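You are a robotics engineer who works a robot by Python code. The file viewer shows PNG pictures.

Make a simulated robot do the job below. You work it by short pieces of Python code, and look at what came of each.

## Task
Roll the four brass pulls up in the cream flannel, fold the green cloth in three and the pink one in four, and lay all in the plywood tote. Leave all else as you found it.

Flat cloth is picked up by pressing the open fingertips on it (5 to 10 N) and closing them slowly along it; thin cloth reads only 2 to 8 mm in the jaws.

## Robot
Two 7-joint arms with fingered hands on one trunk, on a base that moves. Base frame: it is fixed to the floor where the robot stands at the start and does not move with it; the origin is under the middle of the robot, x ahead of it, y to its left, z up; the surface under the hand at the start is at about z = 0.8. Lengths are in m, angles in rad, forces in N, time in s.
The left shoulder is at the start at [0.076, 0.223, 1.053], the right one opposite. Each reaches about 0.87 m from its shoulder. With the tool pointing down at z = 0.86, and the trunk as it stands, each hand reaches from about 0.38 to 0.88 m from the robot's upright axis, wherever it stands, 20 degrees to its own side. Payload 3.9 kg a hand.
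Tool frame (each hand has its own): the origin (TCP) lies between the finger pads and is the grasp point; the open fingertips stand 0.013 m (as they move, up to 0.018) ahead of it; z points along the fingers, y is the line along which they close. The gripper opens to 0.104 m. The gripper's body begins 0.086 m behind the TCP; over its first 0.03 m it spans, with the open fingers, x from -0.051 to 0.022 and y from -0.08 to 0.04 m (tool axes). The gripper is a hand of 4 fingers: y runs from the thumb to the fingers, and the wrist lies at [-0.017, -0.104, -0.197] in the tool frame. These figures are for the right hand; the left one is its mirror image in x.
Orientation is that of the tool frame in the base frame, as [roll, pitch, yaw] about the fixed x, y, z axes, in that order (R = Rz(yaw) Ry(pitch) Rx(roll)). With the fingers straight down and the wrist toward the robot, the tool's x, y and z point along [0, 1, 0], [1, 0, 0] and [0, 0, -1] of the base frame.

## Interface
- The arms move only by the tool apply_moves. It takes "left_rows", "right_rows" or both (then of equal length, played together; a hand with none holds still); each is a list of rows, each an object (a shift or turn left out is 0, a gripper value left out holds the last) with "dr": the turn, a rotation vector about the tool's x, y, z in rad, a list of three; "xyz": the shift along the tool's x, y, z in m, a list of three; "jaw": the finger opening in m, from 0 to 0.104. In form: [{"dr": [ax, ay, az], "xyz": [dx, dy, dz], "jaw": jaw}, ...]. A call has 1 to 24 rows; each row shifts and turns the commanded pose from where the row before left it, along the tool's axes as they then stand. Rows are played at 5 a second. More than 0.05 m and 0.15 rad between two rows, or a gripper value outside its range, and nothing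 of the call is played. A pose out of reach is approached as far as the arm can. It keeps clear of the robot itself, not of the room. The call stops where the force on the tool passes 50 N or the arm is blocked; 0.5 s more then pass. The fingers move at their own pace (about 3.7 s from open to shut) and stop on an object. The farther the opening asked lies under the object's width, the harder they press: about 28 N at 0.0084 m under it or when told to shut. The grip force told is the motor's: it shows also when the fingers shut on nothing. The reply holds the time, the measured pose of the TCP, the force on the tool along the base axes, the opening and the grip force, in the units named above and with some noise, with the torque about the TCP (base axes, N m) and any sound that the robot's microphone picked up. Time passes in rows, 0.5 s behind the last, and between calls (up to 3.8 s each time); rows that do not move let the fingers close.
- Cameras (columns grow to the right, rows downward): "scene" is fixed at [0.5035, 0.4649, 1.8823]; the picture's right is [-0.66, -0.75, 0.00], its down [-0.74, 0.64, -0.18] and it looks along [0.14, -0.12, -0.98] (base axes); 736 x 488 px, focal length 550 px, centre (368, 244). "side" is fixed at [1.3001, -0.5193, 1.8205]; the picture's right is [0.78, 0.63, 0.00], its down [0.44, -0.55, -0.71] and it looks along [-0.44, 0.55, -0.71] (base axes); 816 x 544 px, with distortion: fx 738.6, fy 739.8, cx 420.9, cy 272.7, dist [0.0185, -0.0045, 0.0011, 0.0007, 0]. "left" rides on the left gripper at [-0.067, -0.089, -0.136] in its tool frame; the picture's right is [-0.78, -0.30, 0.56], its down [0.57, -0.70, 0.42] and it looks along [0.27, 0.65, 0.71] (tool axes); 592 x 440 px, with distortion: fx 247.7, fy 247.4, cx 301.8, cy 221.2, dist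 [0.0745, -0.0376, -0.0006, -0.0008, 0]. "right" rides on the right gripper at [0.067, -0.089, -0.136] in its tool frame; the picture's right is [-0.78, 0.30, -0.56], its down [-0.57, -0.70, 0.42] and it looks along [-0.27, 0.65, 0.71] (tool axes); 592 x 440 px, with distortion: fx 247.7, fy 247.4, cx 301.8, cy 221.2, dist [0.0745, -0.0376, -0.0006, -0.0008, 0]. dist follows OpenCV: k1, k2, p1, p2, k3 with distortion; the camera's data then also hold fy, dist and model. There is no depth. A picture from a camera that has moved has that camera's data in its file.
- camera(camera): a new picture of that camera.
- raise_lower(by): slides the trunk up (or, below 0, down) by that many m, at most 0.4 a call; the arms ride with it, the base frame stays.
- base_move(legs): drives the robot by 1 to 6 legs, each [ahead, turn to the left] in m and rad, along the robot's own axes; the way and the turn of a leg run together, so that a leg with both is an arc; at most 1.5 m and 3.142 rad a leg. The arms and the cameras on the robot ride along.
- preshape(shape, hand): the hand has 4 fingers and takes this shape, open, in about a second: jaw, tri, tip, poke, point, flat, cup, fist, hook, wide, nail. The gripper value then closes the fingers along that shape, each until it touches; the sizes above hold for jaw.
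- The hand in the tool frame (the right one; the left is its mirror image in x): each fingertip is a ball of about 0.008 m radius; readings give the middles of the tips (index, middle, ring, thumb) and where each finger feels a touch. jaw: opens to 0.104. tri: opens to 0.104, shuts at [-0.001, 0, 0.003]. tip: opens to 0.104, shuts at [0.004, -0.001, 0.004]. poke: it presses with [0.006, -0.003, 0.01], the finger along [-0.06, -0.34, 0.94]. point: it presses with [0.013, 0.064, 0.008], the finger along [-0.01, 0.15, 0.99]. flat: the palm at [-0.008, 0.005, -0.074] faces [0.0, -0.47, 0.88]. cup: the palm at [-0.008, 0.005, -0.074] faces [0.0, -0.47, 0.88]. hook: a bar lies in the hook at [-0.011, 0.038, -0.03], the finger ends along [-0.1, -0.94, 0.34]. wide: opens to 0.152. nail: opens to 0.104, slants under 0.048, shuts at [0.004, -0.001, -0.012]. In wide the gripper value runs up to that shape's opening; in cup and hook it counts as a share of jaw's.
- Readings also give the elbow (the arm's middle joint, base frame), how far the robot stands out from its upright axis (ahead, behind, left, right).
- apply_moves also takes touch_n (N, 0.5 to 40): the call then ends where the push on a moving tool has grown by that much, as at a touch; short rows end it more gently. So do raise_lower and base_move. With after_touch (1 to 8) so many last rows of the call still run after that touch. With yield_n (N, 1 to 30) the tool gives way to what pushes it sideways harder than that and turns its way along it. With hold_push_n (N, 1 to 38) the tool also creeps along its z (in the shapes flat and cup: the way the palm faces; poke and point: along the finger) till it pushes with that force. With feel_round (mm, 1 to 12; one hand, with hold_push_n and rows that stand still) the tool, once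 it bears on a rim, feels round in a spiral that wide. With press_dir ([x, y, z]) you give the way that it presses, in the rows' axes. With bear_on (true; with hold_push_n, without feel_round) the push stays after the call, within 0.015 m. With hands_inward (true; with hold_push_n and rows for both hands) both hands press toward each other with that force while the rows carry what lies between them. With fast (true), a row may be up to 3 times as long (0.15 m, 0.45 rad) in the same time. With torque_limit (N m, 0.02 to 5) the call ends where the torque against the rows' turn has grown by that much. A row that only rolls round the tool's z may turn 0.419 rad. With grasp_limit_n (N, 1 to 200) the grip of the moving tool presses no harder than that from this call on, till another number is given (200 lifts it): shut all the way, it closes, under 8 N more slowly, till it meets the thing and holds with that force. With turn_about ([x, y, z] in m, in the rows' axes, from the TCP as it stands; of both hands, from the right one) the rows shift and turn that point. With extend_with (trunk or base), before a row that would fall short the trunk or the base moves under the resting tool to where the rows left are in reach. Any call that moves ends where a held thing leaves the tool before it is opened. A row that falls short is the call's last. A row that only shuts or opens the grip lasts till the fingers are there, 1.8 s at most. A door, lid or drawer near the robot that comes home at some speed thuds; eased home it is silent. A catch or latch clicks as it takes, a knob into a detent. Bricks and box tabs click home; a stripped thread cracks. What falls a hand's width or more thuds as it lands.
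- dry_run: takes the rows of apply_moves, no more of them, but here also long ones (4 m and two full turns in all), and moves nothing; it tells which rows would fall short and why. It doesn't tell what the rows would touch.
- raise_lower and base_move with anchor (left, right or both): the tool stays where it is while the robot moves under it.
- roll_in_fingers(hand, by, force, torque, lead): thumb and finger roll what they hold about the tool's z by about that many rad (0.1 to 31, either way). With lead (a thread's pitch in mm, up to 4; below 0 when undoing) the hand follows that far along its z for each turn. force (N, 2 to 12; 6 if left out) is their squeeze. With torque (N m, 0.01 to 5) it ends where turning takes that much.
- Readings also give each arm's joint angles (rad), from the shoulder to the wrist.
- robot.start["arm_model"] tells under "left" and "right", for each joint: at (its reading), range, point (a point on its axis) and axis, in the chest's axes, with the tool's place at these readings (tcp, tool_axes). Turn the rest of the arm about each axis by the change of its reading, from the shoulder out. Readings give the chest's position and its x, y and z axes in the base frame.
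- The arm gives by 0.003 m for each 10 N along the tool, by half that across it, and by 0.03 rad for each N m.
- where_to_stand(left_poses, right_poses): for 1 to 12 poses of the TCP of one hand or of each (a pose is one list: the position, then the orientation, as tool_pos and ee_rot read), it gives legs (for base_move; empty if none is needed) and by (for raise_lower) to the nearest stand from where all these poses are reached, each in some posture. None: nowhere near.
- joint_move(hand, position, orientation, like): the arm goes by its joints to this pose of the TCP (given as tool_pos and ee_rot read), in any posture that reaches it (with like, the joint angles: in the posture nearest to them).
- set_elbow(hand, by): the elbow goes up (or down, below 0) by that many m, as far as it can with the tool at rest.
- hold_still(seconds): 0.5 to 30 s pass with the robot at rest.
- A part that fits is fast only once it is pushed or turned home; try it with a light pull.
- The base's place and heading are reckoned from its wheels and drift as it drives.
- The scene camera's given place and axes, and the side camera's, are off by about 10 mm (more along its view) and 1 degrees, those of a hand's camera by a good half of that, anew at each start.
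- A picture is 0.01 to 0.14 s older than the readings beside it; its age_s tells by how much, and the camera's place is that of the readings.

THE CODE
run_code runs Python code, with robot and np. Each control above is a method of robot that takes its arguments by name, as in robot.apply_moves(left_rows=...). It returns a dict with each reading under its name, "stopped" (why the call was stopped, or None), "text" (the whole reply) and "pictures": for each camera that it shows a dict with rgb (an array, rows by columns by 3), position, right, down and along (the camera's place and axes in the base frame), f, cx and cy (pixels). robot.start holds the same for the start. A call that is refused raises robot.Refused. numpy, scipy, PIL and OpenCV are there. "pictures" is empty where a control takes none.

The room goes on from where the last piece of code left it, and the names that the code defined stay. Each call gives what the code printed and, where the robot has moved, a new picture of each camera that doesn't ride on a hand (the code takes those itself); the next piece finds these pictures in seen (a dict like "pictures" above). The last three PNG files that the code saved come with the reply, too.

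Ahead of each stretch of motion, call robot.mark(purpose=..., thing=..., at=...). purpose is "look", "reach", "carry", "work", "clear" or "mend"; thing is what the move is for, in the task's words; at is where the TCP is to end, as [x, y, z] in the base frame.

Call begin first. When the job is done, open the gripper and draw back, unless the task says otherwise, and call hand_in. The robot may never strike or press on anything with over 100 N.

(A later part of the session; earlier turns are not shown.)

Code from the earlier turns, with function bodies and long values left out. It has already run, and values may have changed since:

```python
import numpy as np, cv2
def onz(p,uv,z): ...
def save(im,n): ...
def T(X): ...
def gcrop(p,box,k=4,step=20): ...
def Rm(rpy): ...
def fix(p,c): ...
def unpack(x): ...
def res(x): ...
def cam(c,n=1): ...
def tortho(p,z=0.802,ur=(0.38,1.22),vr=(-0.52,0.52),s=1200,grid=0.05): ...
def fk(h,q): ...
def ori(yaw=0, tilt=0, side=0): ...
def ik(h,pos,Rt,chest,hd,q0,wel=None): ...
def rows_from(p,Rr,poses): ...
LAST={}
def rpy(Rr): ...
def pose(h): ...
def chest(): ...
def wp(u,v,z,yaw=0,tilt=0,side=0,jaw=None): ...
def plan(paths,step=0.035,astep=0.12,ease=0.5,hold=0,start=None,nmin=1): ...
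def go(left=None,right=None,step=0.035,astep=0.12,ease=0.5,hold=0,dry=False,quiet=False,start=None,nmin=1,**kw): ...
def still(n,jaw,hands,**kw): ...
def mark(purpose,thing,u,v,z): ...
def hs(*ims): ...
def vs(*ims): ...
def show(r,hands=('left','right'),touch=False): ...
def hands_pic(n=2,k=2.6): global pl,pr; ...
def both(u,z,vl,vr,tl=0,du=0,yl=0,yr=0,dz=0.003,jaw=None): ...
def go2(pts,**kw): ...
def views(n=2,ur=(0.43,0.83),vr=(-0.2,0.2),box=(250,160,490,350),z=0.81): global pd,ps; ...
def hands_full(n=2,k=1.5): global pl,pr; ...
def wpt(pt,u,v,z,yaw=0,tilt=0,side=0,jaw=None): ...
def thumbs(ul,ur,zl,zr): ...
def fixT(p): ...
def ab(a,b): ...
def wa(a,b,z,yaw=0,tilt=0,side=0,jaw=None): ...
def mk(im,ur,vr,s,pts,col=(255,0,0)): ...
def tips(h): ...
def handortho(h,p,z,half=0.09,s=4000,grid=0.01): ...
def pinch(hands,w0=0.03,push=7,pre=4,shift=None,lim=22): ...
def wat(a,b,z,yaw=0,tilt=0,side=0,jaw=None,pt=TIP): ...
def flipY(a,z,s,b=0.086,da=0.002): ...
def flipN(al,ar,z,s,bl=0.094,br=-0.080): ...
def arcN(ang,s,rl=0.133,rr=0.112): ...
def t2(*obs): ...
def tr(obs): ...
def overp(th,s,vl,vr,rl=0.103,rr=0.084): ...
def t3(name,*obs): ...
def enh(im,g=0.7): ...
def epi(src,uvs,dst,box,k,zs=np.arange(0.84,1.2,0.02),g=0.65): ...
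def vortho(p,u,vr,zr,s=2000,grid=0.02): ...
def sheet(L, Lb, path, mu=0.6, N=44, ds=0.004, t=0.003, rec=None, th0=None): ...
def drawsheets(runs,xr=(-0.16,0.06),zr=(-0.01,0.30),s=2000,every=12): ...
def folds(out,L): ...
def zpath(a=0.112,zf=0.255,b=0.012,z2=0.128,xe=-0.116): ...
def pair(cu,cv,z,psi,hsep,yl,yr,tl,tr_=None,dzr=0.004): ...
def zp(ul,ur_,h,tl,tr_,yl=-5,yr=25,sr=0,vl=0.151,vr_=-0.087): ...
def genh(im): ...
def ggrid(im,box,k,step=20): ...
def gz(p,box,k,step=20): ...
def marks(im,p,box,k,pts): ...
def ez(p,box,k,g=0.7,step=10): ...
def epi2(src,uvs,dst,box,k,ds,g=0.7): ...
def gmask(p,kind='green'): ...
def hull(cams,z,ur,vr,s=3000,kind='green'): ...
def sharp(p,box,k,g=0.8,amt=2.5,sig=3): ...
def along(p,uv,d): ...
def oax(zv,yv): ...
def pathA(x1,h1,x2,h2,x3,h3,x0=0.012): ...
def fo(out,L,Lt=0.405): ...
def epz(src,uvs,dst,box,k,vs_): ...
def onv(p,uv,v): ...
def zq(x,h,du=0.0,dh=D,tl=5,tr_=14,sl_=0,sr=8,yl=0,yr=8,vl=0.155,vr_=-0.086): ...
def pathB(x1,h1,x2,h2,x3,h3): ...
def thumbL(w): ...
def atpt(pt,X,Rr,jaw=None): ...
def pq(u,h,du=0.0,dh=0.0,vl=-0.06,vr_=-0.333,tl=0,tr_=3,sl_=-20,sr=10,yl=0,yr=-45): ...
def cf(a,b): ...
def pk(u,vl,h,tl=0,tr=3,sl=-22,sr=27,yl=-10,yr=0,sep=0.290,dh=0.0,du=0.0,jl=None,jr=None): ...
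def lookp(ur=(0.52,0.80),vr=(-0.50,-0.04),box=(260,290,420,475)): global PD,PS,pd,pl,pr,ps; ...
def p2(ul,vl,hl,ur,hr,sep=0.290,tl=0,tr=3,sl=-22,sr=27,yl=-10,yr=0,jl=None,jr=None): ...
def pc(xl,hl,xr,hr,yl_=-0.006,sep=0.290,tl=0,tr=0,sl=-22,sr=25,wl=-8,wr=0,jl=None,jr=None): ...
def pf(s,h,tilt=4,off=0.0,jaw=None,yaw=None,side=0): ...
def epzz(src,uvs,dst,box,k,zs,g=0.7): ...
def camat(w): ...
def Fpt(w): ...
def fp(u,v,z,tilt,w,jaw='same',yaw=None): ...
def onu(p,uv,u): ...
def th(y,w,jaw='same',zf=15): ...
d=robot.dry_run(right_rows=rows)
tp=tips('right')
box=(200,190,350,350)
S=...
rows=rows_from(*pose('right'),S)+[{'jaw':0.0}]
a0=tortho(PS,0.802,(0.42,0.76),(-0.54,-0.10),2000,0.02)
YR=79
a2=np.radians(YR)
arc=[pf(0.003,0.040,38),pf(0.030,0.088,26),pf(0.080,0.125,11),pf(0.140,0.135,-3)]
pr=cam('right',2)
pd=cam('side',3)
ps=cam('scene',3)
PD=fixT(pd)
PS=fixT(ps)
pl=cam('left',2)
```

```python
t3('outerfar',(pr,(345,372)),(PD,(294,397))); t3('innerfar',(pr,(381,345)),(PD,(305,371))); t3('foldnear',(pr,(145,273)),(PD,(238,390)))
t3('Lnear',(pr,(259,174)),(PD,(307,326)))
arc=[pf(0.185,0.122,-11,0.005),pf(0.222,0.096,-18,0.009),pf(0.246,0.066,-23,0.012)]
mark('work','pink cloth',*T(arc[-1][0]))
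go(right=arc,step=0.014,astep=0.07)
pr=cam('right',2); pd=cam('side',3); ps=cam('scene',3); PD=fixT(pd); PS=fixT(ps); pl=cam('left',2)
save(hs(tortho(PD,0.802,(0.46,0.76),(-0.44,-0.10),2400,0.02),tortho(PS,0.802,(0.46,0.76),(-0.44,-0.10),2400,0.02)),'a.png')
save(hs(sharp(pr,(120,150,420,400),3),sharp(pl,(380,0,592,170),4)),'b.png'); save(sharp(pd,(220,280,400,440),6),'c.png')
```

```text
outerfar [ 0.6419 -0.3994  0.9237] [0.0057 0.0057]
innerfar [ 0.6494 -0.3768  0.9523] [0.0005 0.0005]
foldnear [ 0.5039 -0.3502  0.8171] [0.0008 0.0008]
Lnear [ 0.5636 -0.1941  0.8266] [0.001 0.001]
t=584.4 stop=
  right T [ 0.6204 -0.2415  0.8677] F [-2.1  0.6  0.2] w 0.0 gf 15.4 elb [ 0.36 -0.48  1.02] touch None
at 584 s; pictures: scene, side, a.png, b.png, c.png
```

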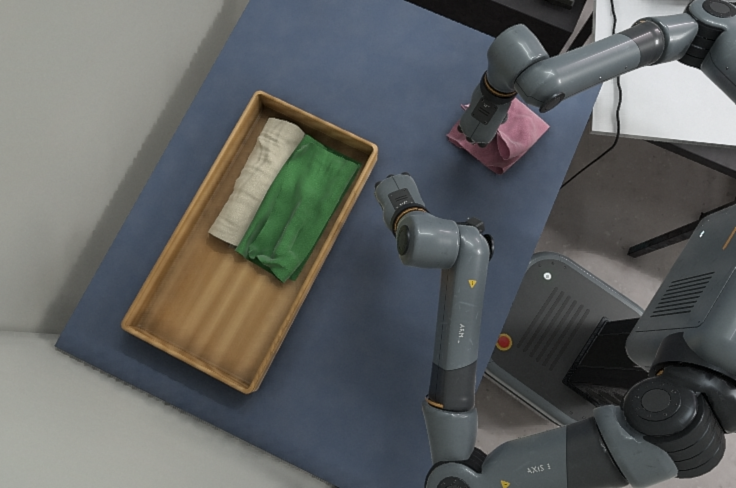

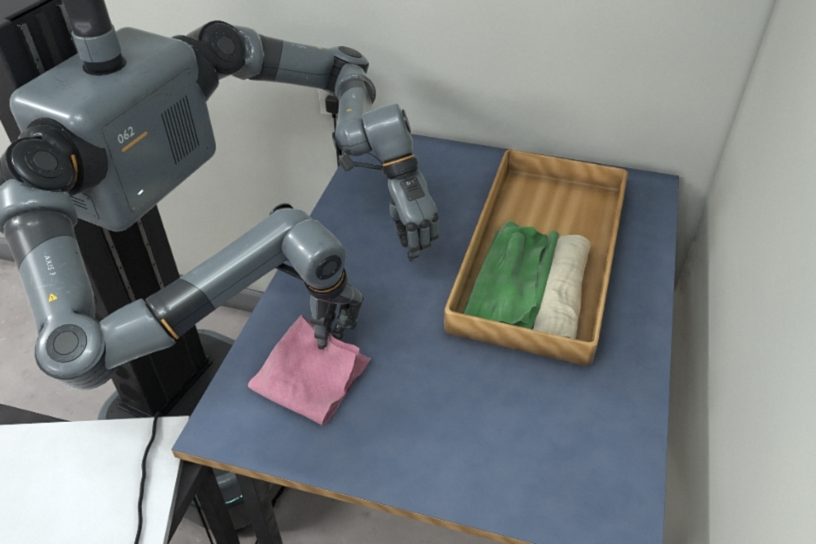

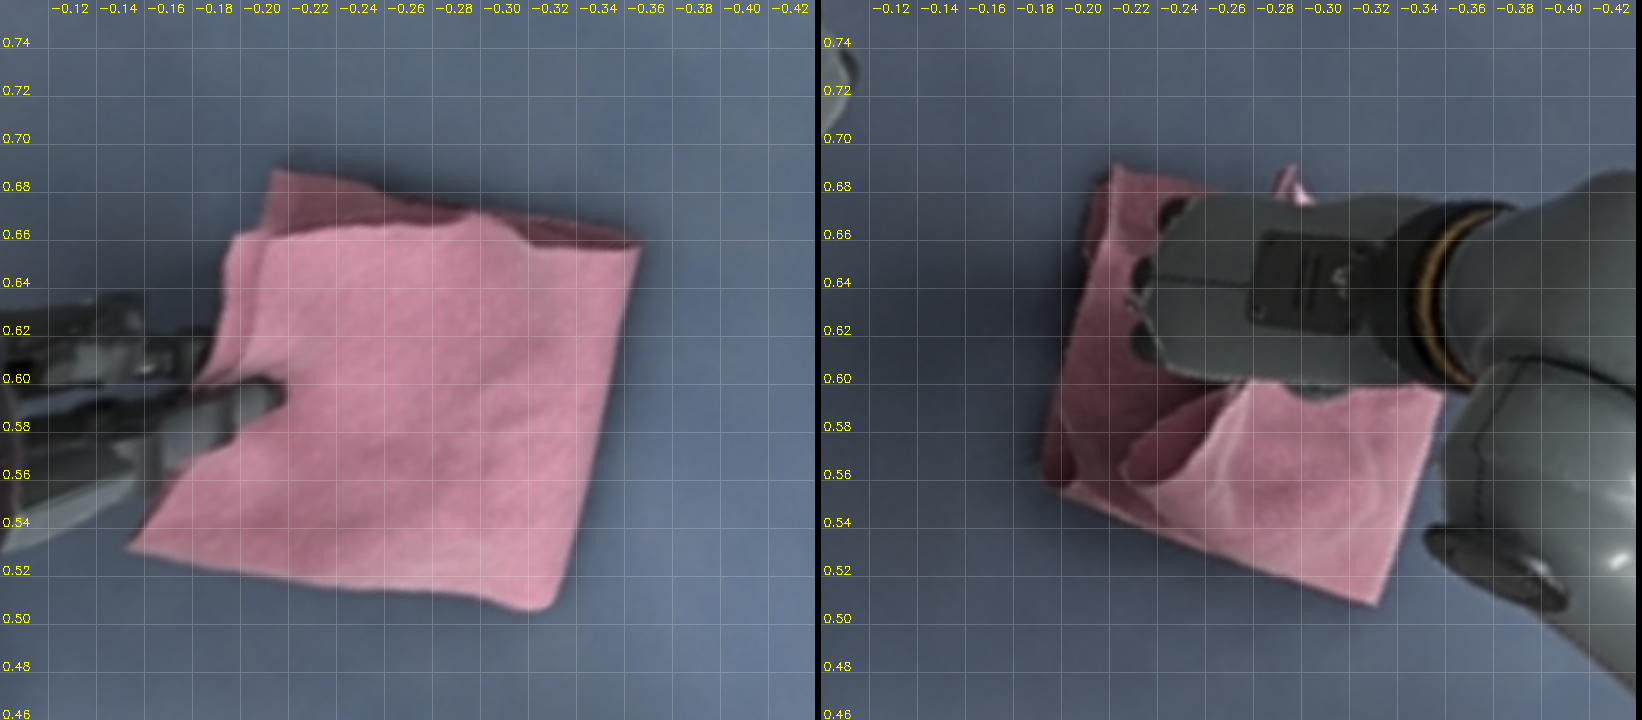

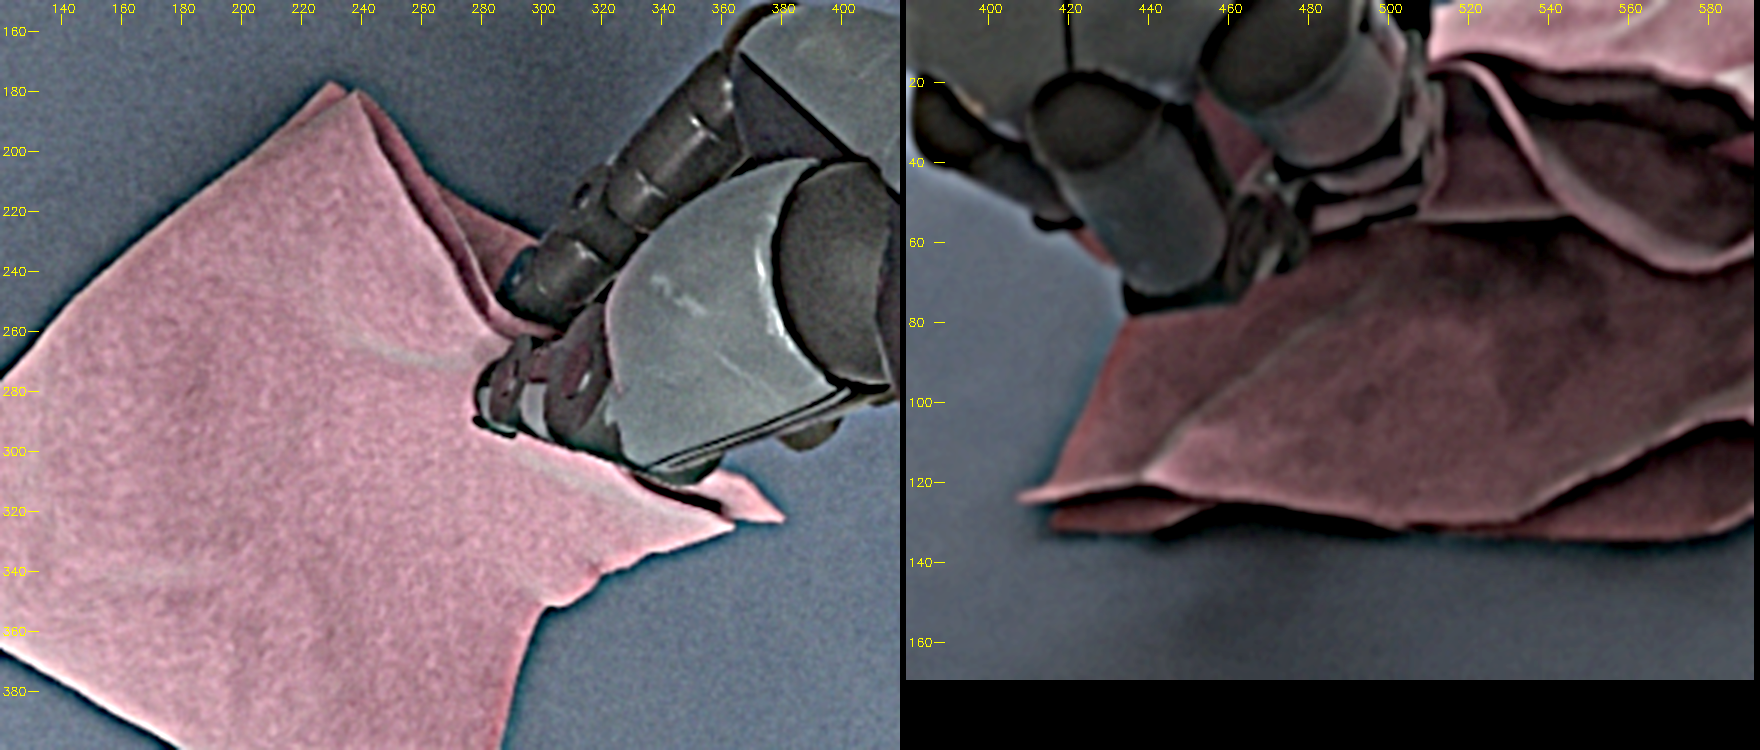

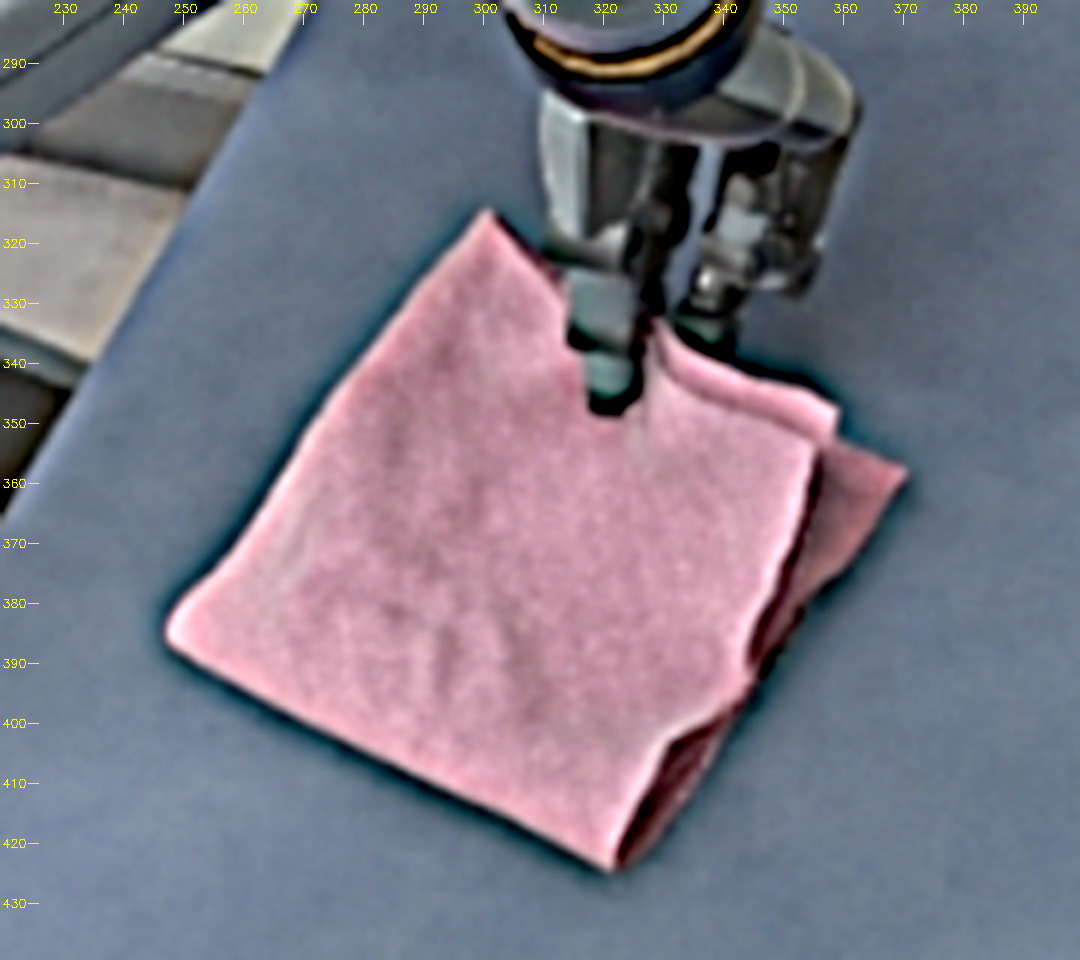

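```python
a=t3('spine',(pr,(238,180)),(PD,(301,314.5))); b=t3('outerfar',(pr,(364,325)),(PD,(355,353))); c=t3('innerfar',(pr,(381,323)),(PD,(359,348)))
d=t3('Lfar',(pl,(408,124)),(PD,(370.5,358))); print(T(onz(pl,(416,131),0.801)),T(onz(pl,(505,131),0.802)),T(onz(pl,(575,133),0.802)))
print(T(onz(PD,(248,386),0.815)),T(onz(PD,(321,425),0.81)))
print(tips('right'))
```

```text
spine [ 0.5614 -0.2053  0.8669] [0.0001 0.0001]
outerfar [ 0.6817 -0.2626  0.8706] [0.0001 0.0001]
innerfar [ 0.6875 -0.2573  0.8795] [0.0001 0.0001]
Lfar [ 0.6895 -0.2207  0.8097] [0.002 0.002]
[ 0.6805 -0.2181  0.801 ] [ 0.6044 -0.2036  0.802 ] [ 0.5616 -0.1951  0.802 ]
[ 0.5149 -0.3374  0.815 ] [ 0.6591 -0.3722  0.81  ]
[[ 0.6131 -0.2378  0.8608]
 [ 0.6317 -0.2428  0.8627]
 [ 0.6534 -0.2278  0.9288]
 [ 0.6177 -0.2521  0.8681]]
at 584 s; pictures: none, as the robot has not moved
```

```python
E=[wp(0.623,-0.229,0.850,86,-25,0),wp(0.6245,-0.2205,0.8325,92,-26,0)]
mark('work','pink cloth',0.6245,-0.2205,0.8325)
go(right=E,step=0.010,astep=0.06)
pr=cam('right',2); pd=cam('side',2); a0=sharp(pd,(230,290,400,440),5); b0=sharp(pr,(120,150,420,400),3)
save(hs(a0,b0),'a.png')
ps=cam('scene',2); PS=fixT(ps); PD=fixT(pd); pl=cam('left',2)
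save(hs(tortho(PD,0.812,(0.46,0.76),(-0.44,-0.10),2400,0.02),tortho(PS,0.812,(0.46,0.76),(-0.44,-0.10),2400,0.02)),'b.png')
save(sharp(pl,(380,0,592,170),5),'c.png')
```

```text
t=585.8 stop=
  right T [ 0.6243 -0.2205  0.8324] F [-1.7  0.7  0.1] w 0.0 gf 15.4 elb [ 0.38 -0.46  1.02] touch None
at 586 s; pictures: scene, side, a.png, b.png, c.png
```

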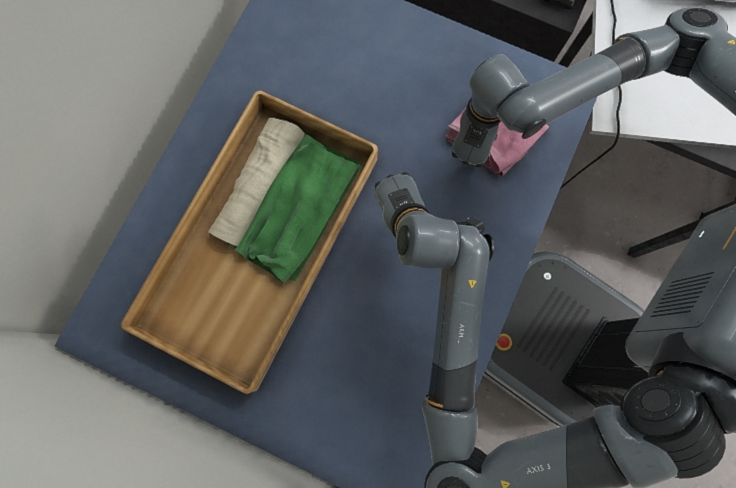

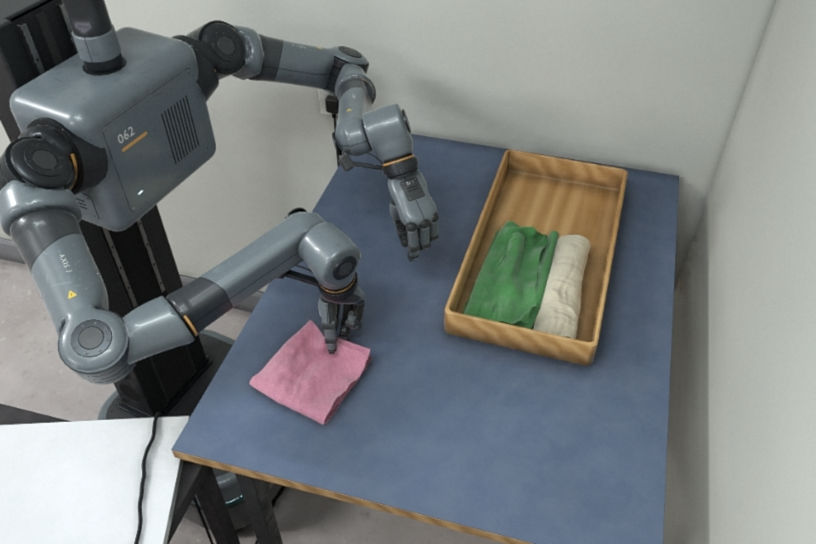

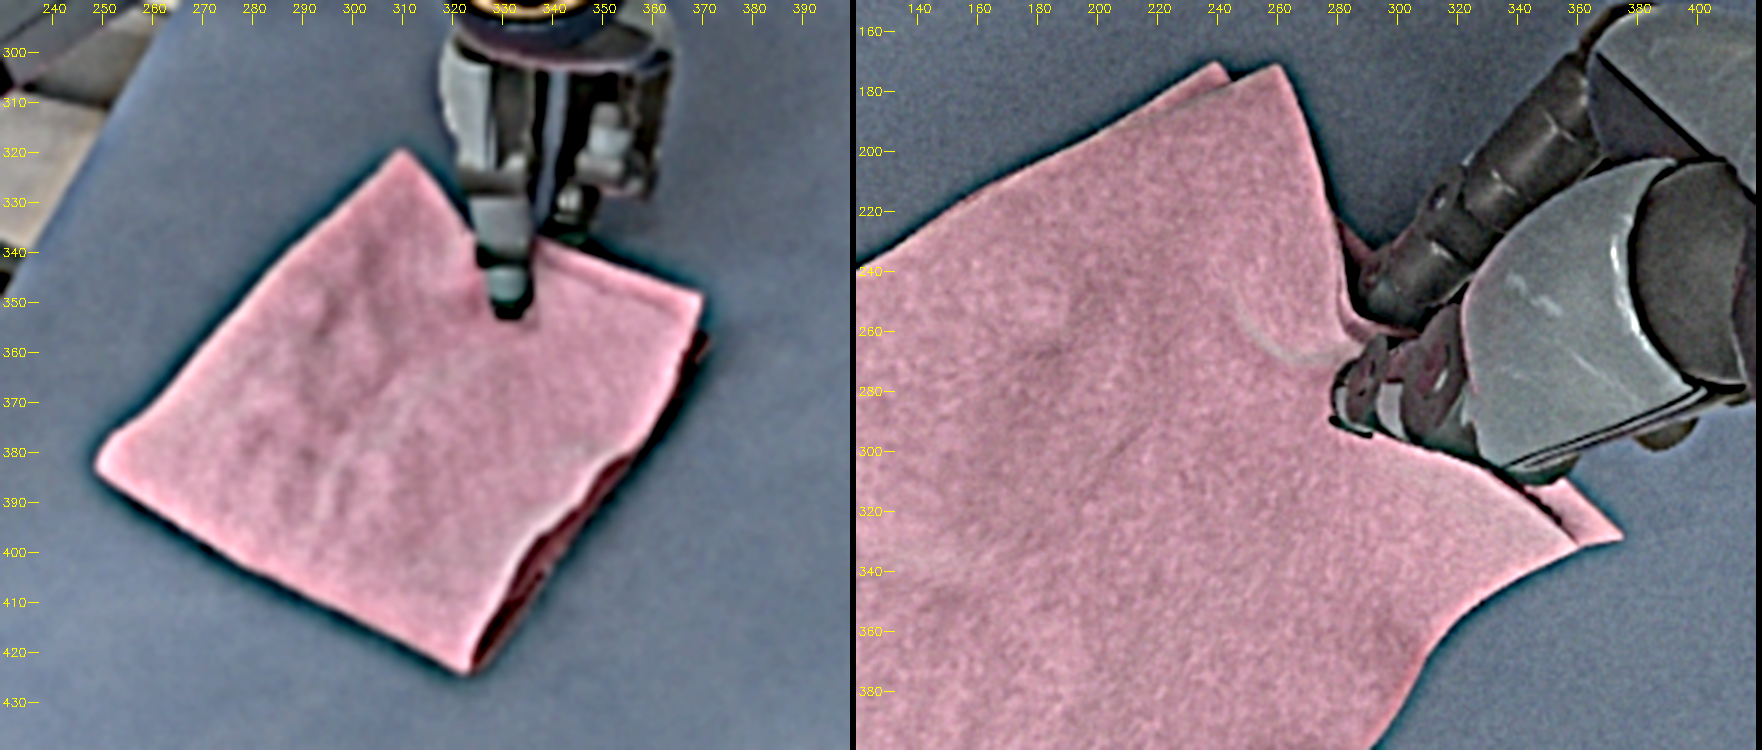

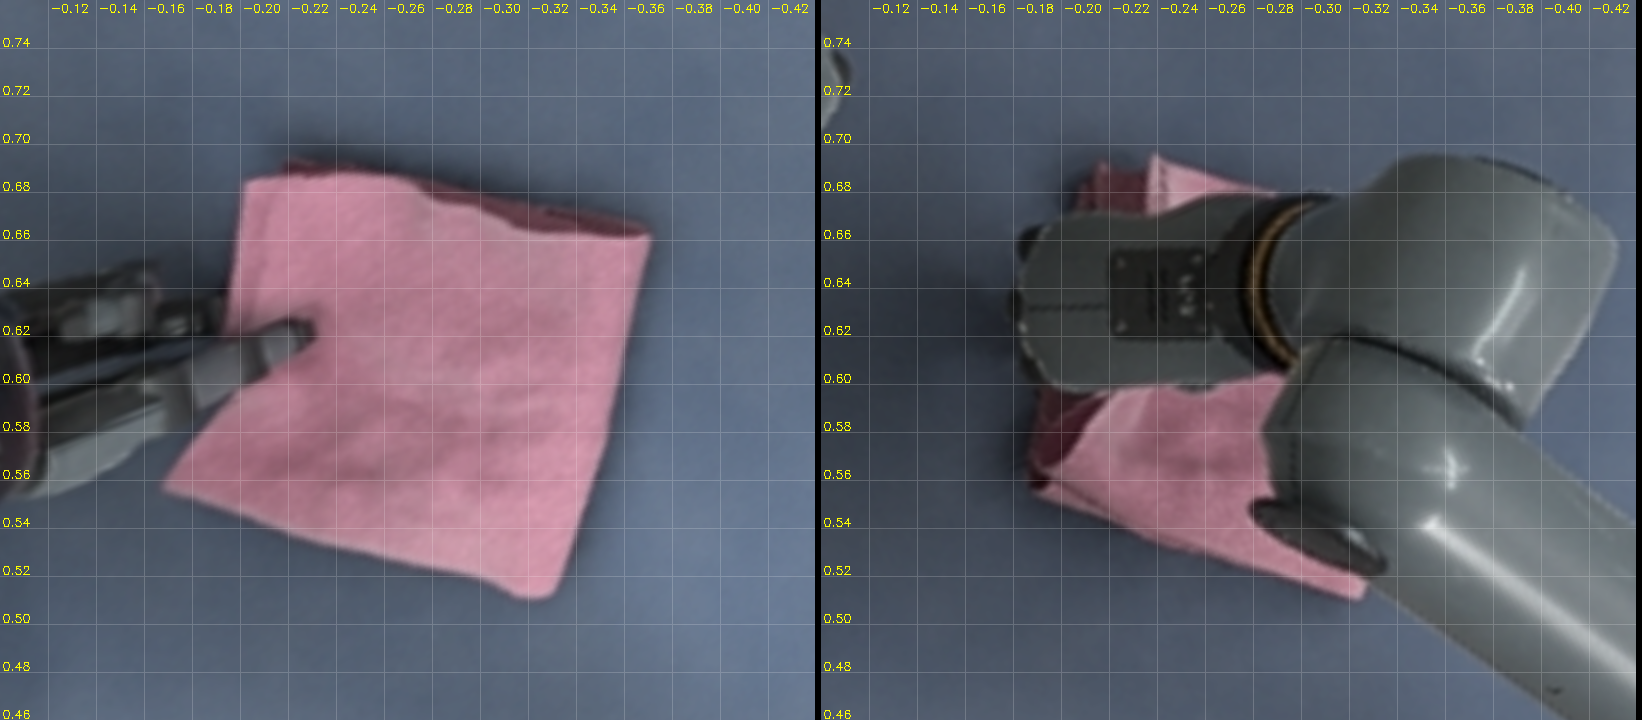

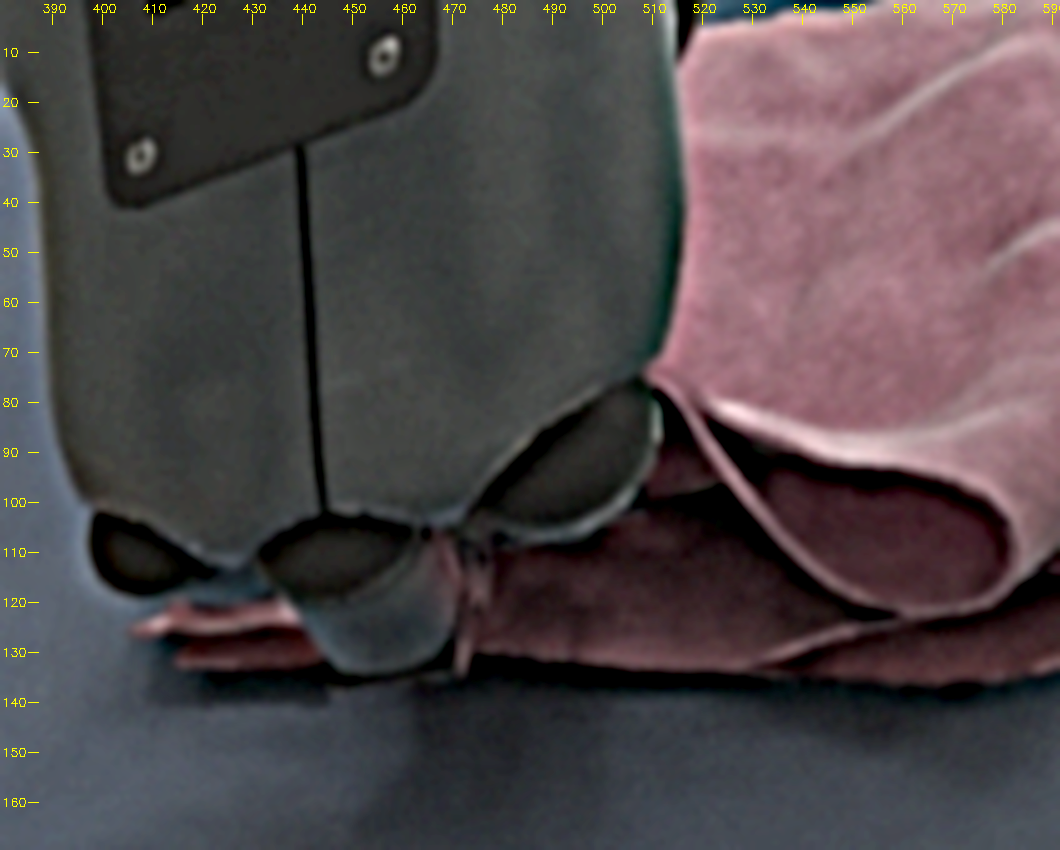

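```python
mark('clear','pink cloth',0.50,-0.55,0.98)
r=show(robot.apply_moves(right_rows=[{'jaw':0.013},{'jaw':0.024}]),('right',))
out=[wp(0.626,-0.202,0.838,92,-26,0,0.024),wp(0.624,-0.198,0.885,90,-20,0),wp(0.585,-0.35,0.97,78,-5,0),wp(0.50,-0.55,0.98,62,10,0)]
d=go(right=out,dry=True)
if 'every row' in d['text']:
    go(right=out,step=[0.010,0.025,0.04,0.04],astep=0.12)
pr=cam('right',3); pd=cam('side',3); ps=cam('scene',3); PS=fixT(ps); PD=fixT(pd); pl=cam('left',3)
save(hs(tortho(PD,0.812,(0.46,0.76),(-0.44,-0.10),2400,0.02),tortho(PS,0.812,(0.46,0.76),(-0.44,-0.10),2400,0.02)),'a.png')
save(hs(sharp(pd,(230,300,400,440),5),sharp(pl,(380,0,592,170),4)),'b.png')
save(enh(pr['rgb']),'c.png')
```

```text
t=587.2 stop=
  right T [ 0.6243 -0.2205  0.8324] F [-1.7  0.8  0.3] w 0.0237 gf 0.0 elb [ 0.38 -0.46  1.02] touch None
DRY 16 rows: every row is in reach
right fingertips at the last pose, as now bent (base frame): [[0.667, -0.293, 0.979], [0.687, -0.295, 0.979], [0.703, -0.334, 1.032], [0.672, -0.334, 0.973]]
t=591.4 stop=
  right T [ 0.5002 -0.5507  0.98  ] F [-1.   1.1  0.2] w 0.0241 gf 0.2 elb [ 0.14 -0.55  1.05] touch None
at 591 s; pictures: scene, side, a.png, b.png, c.png
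```

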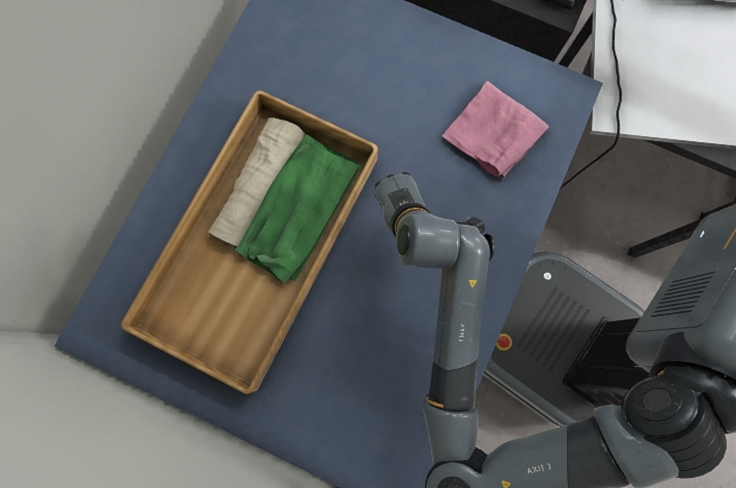

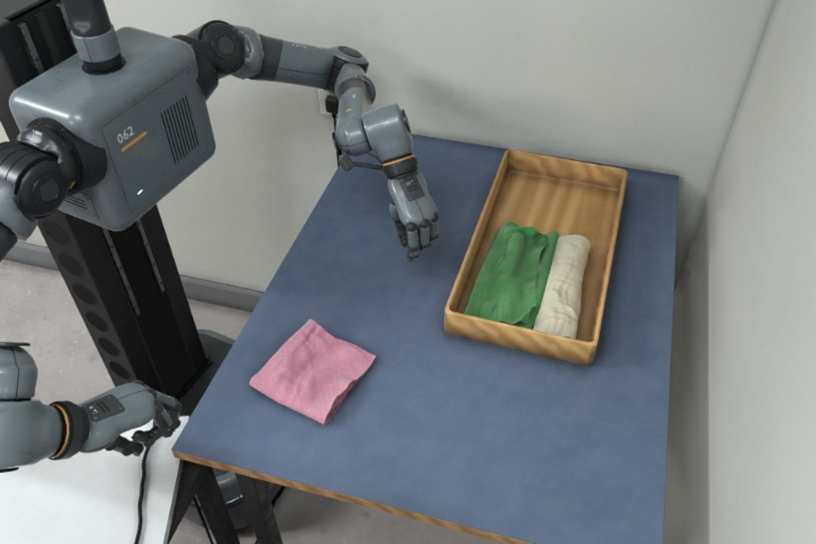

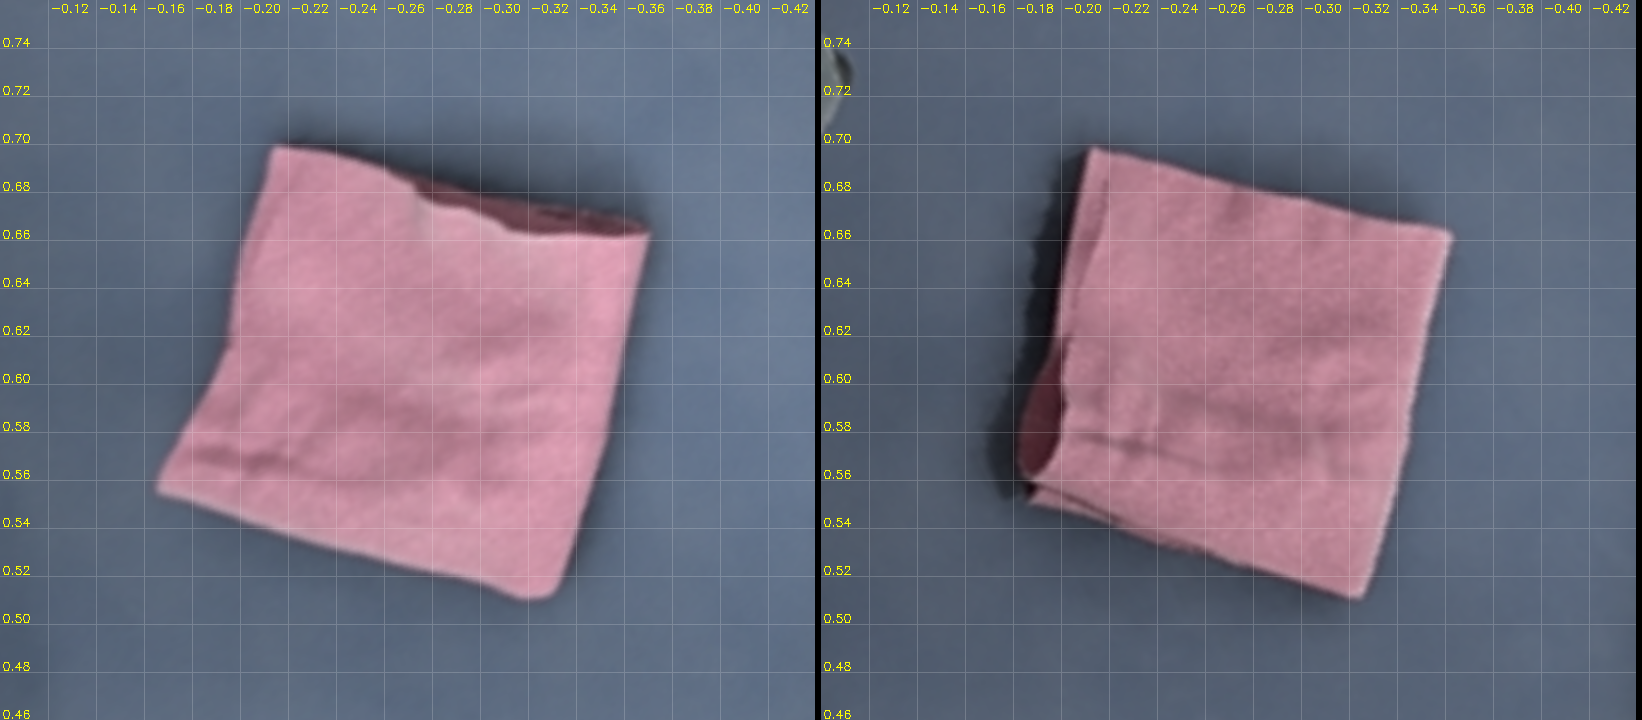

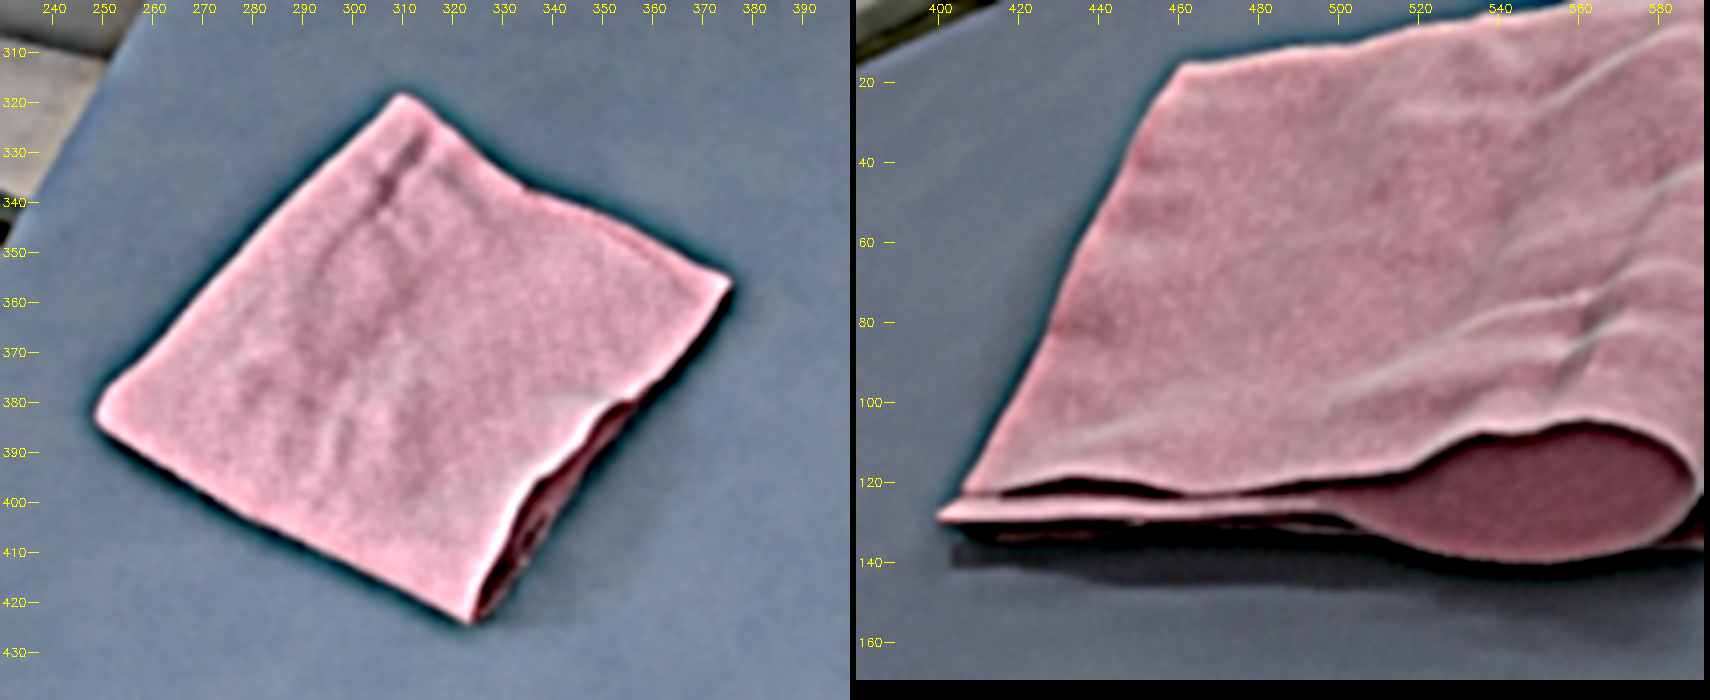

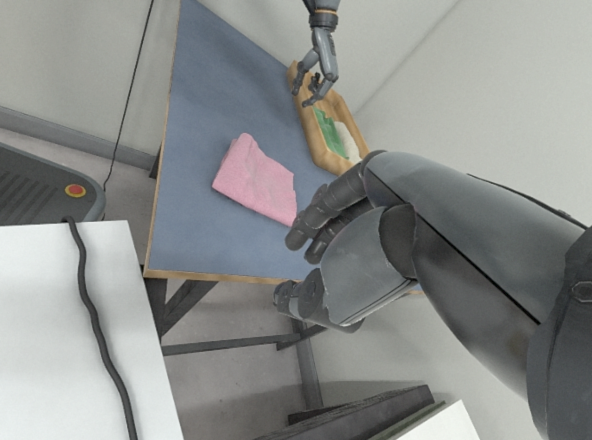

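```python
t3('NR',(pr,(212,186)),(PD,(249,384))); t3('NR',(PS,(549,126)),(PD,(249,384))); t3('FR',(PS,(488,81)),(PD,(324,424)))
t3('NLtop',(PD,(310,318)),(pr,(245,132)))
save(hs(sharp(pr,(200,120,310,240),7),sharp(pd,(310,360,380,435),11)),'a.png')
save(hs(tortho(PS,0.858,(0.76,1.10),(0.10,0.44),2400,0.02),tortho(PS,0.806,(0.76,1.10),(0.10,0.44),2400,0.02)),'b.png')
save(hs(tortho(PD,0.858,(0.76,1.10),(0.10,0.44),2400,0.02),tortho(PD,0.806,(0.76,1.10),(0.10,0.44),2400,0.02)),'c.png')
pick=[wp(0.64,-0.20,0.93,-75,-3,0),wp(0.59,-0.335,0.87,-104,-6,0),wp(0.59,-0.335,0.815,-104,-6,0)]
carry=[wp(0.60,-0.30,0.90,-104,-6,0),wp(0.625,-0.22,1.00,-90,-10,0),wp(0.69,0.0,1.03,-45,-18,0),wp(0.735,0.20,1.01,-10,-25,0),wp(0.752,0.28,0.955,0,-25,0),
       wp(0.82,0.287,0.93,0,-25,0),wp(0.89,0.29,0.895,0,-15,0),wp(0.94,0.29,0.865,0,-3,0),wp(0.975,0.29,0.832,0,6,0)]
go(left=pick,dry=True); go(left=pick+carry,dry=True)
print(T(LAST['chest position']))
```

```text
NR [ 0.51   -0.327   0.8048] [0.0003 0.0003]
NR [ 0.5098 -0.328   0.8066] [0.0008 0.0008]
FR [ 0.6608 -0.3663  0.8051] [0.0006 0.0006]
NLtop [ 0.5649 -0.1813  0.8316] [0.0011 0.0011]
DRY 14 rows: every row is in reach
left fingertips at the last pose, as now bent (base frame): [[0.669, -0.099, 0.809], [0.685, -0.081, 0.861], [0.703, -0.075, 0.869], [0.671, -0.061, 0.814]]
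DRY 47 rows: every row is in reach
left fingertips at the last pose, as now bent (base frame): [[0.807, 0.644, 0.831], [0.776, 0.651, 0.878], [0.764, 0.667, 0.886], [0.769, 0.636, 0.828]]
[ 0.1425 -0.0468  1.1337]
at 591 s; pictures: scene, side, a.png, b.png, c.png
```

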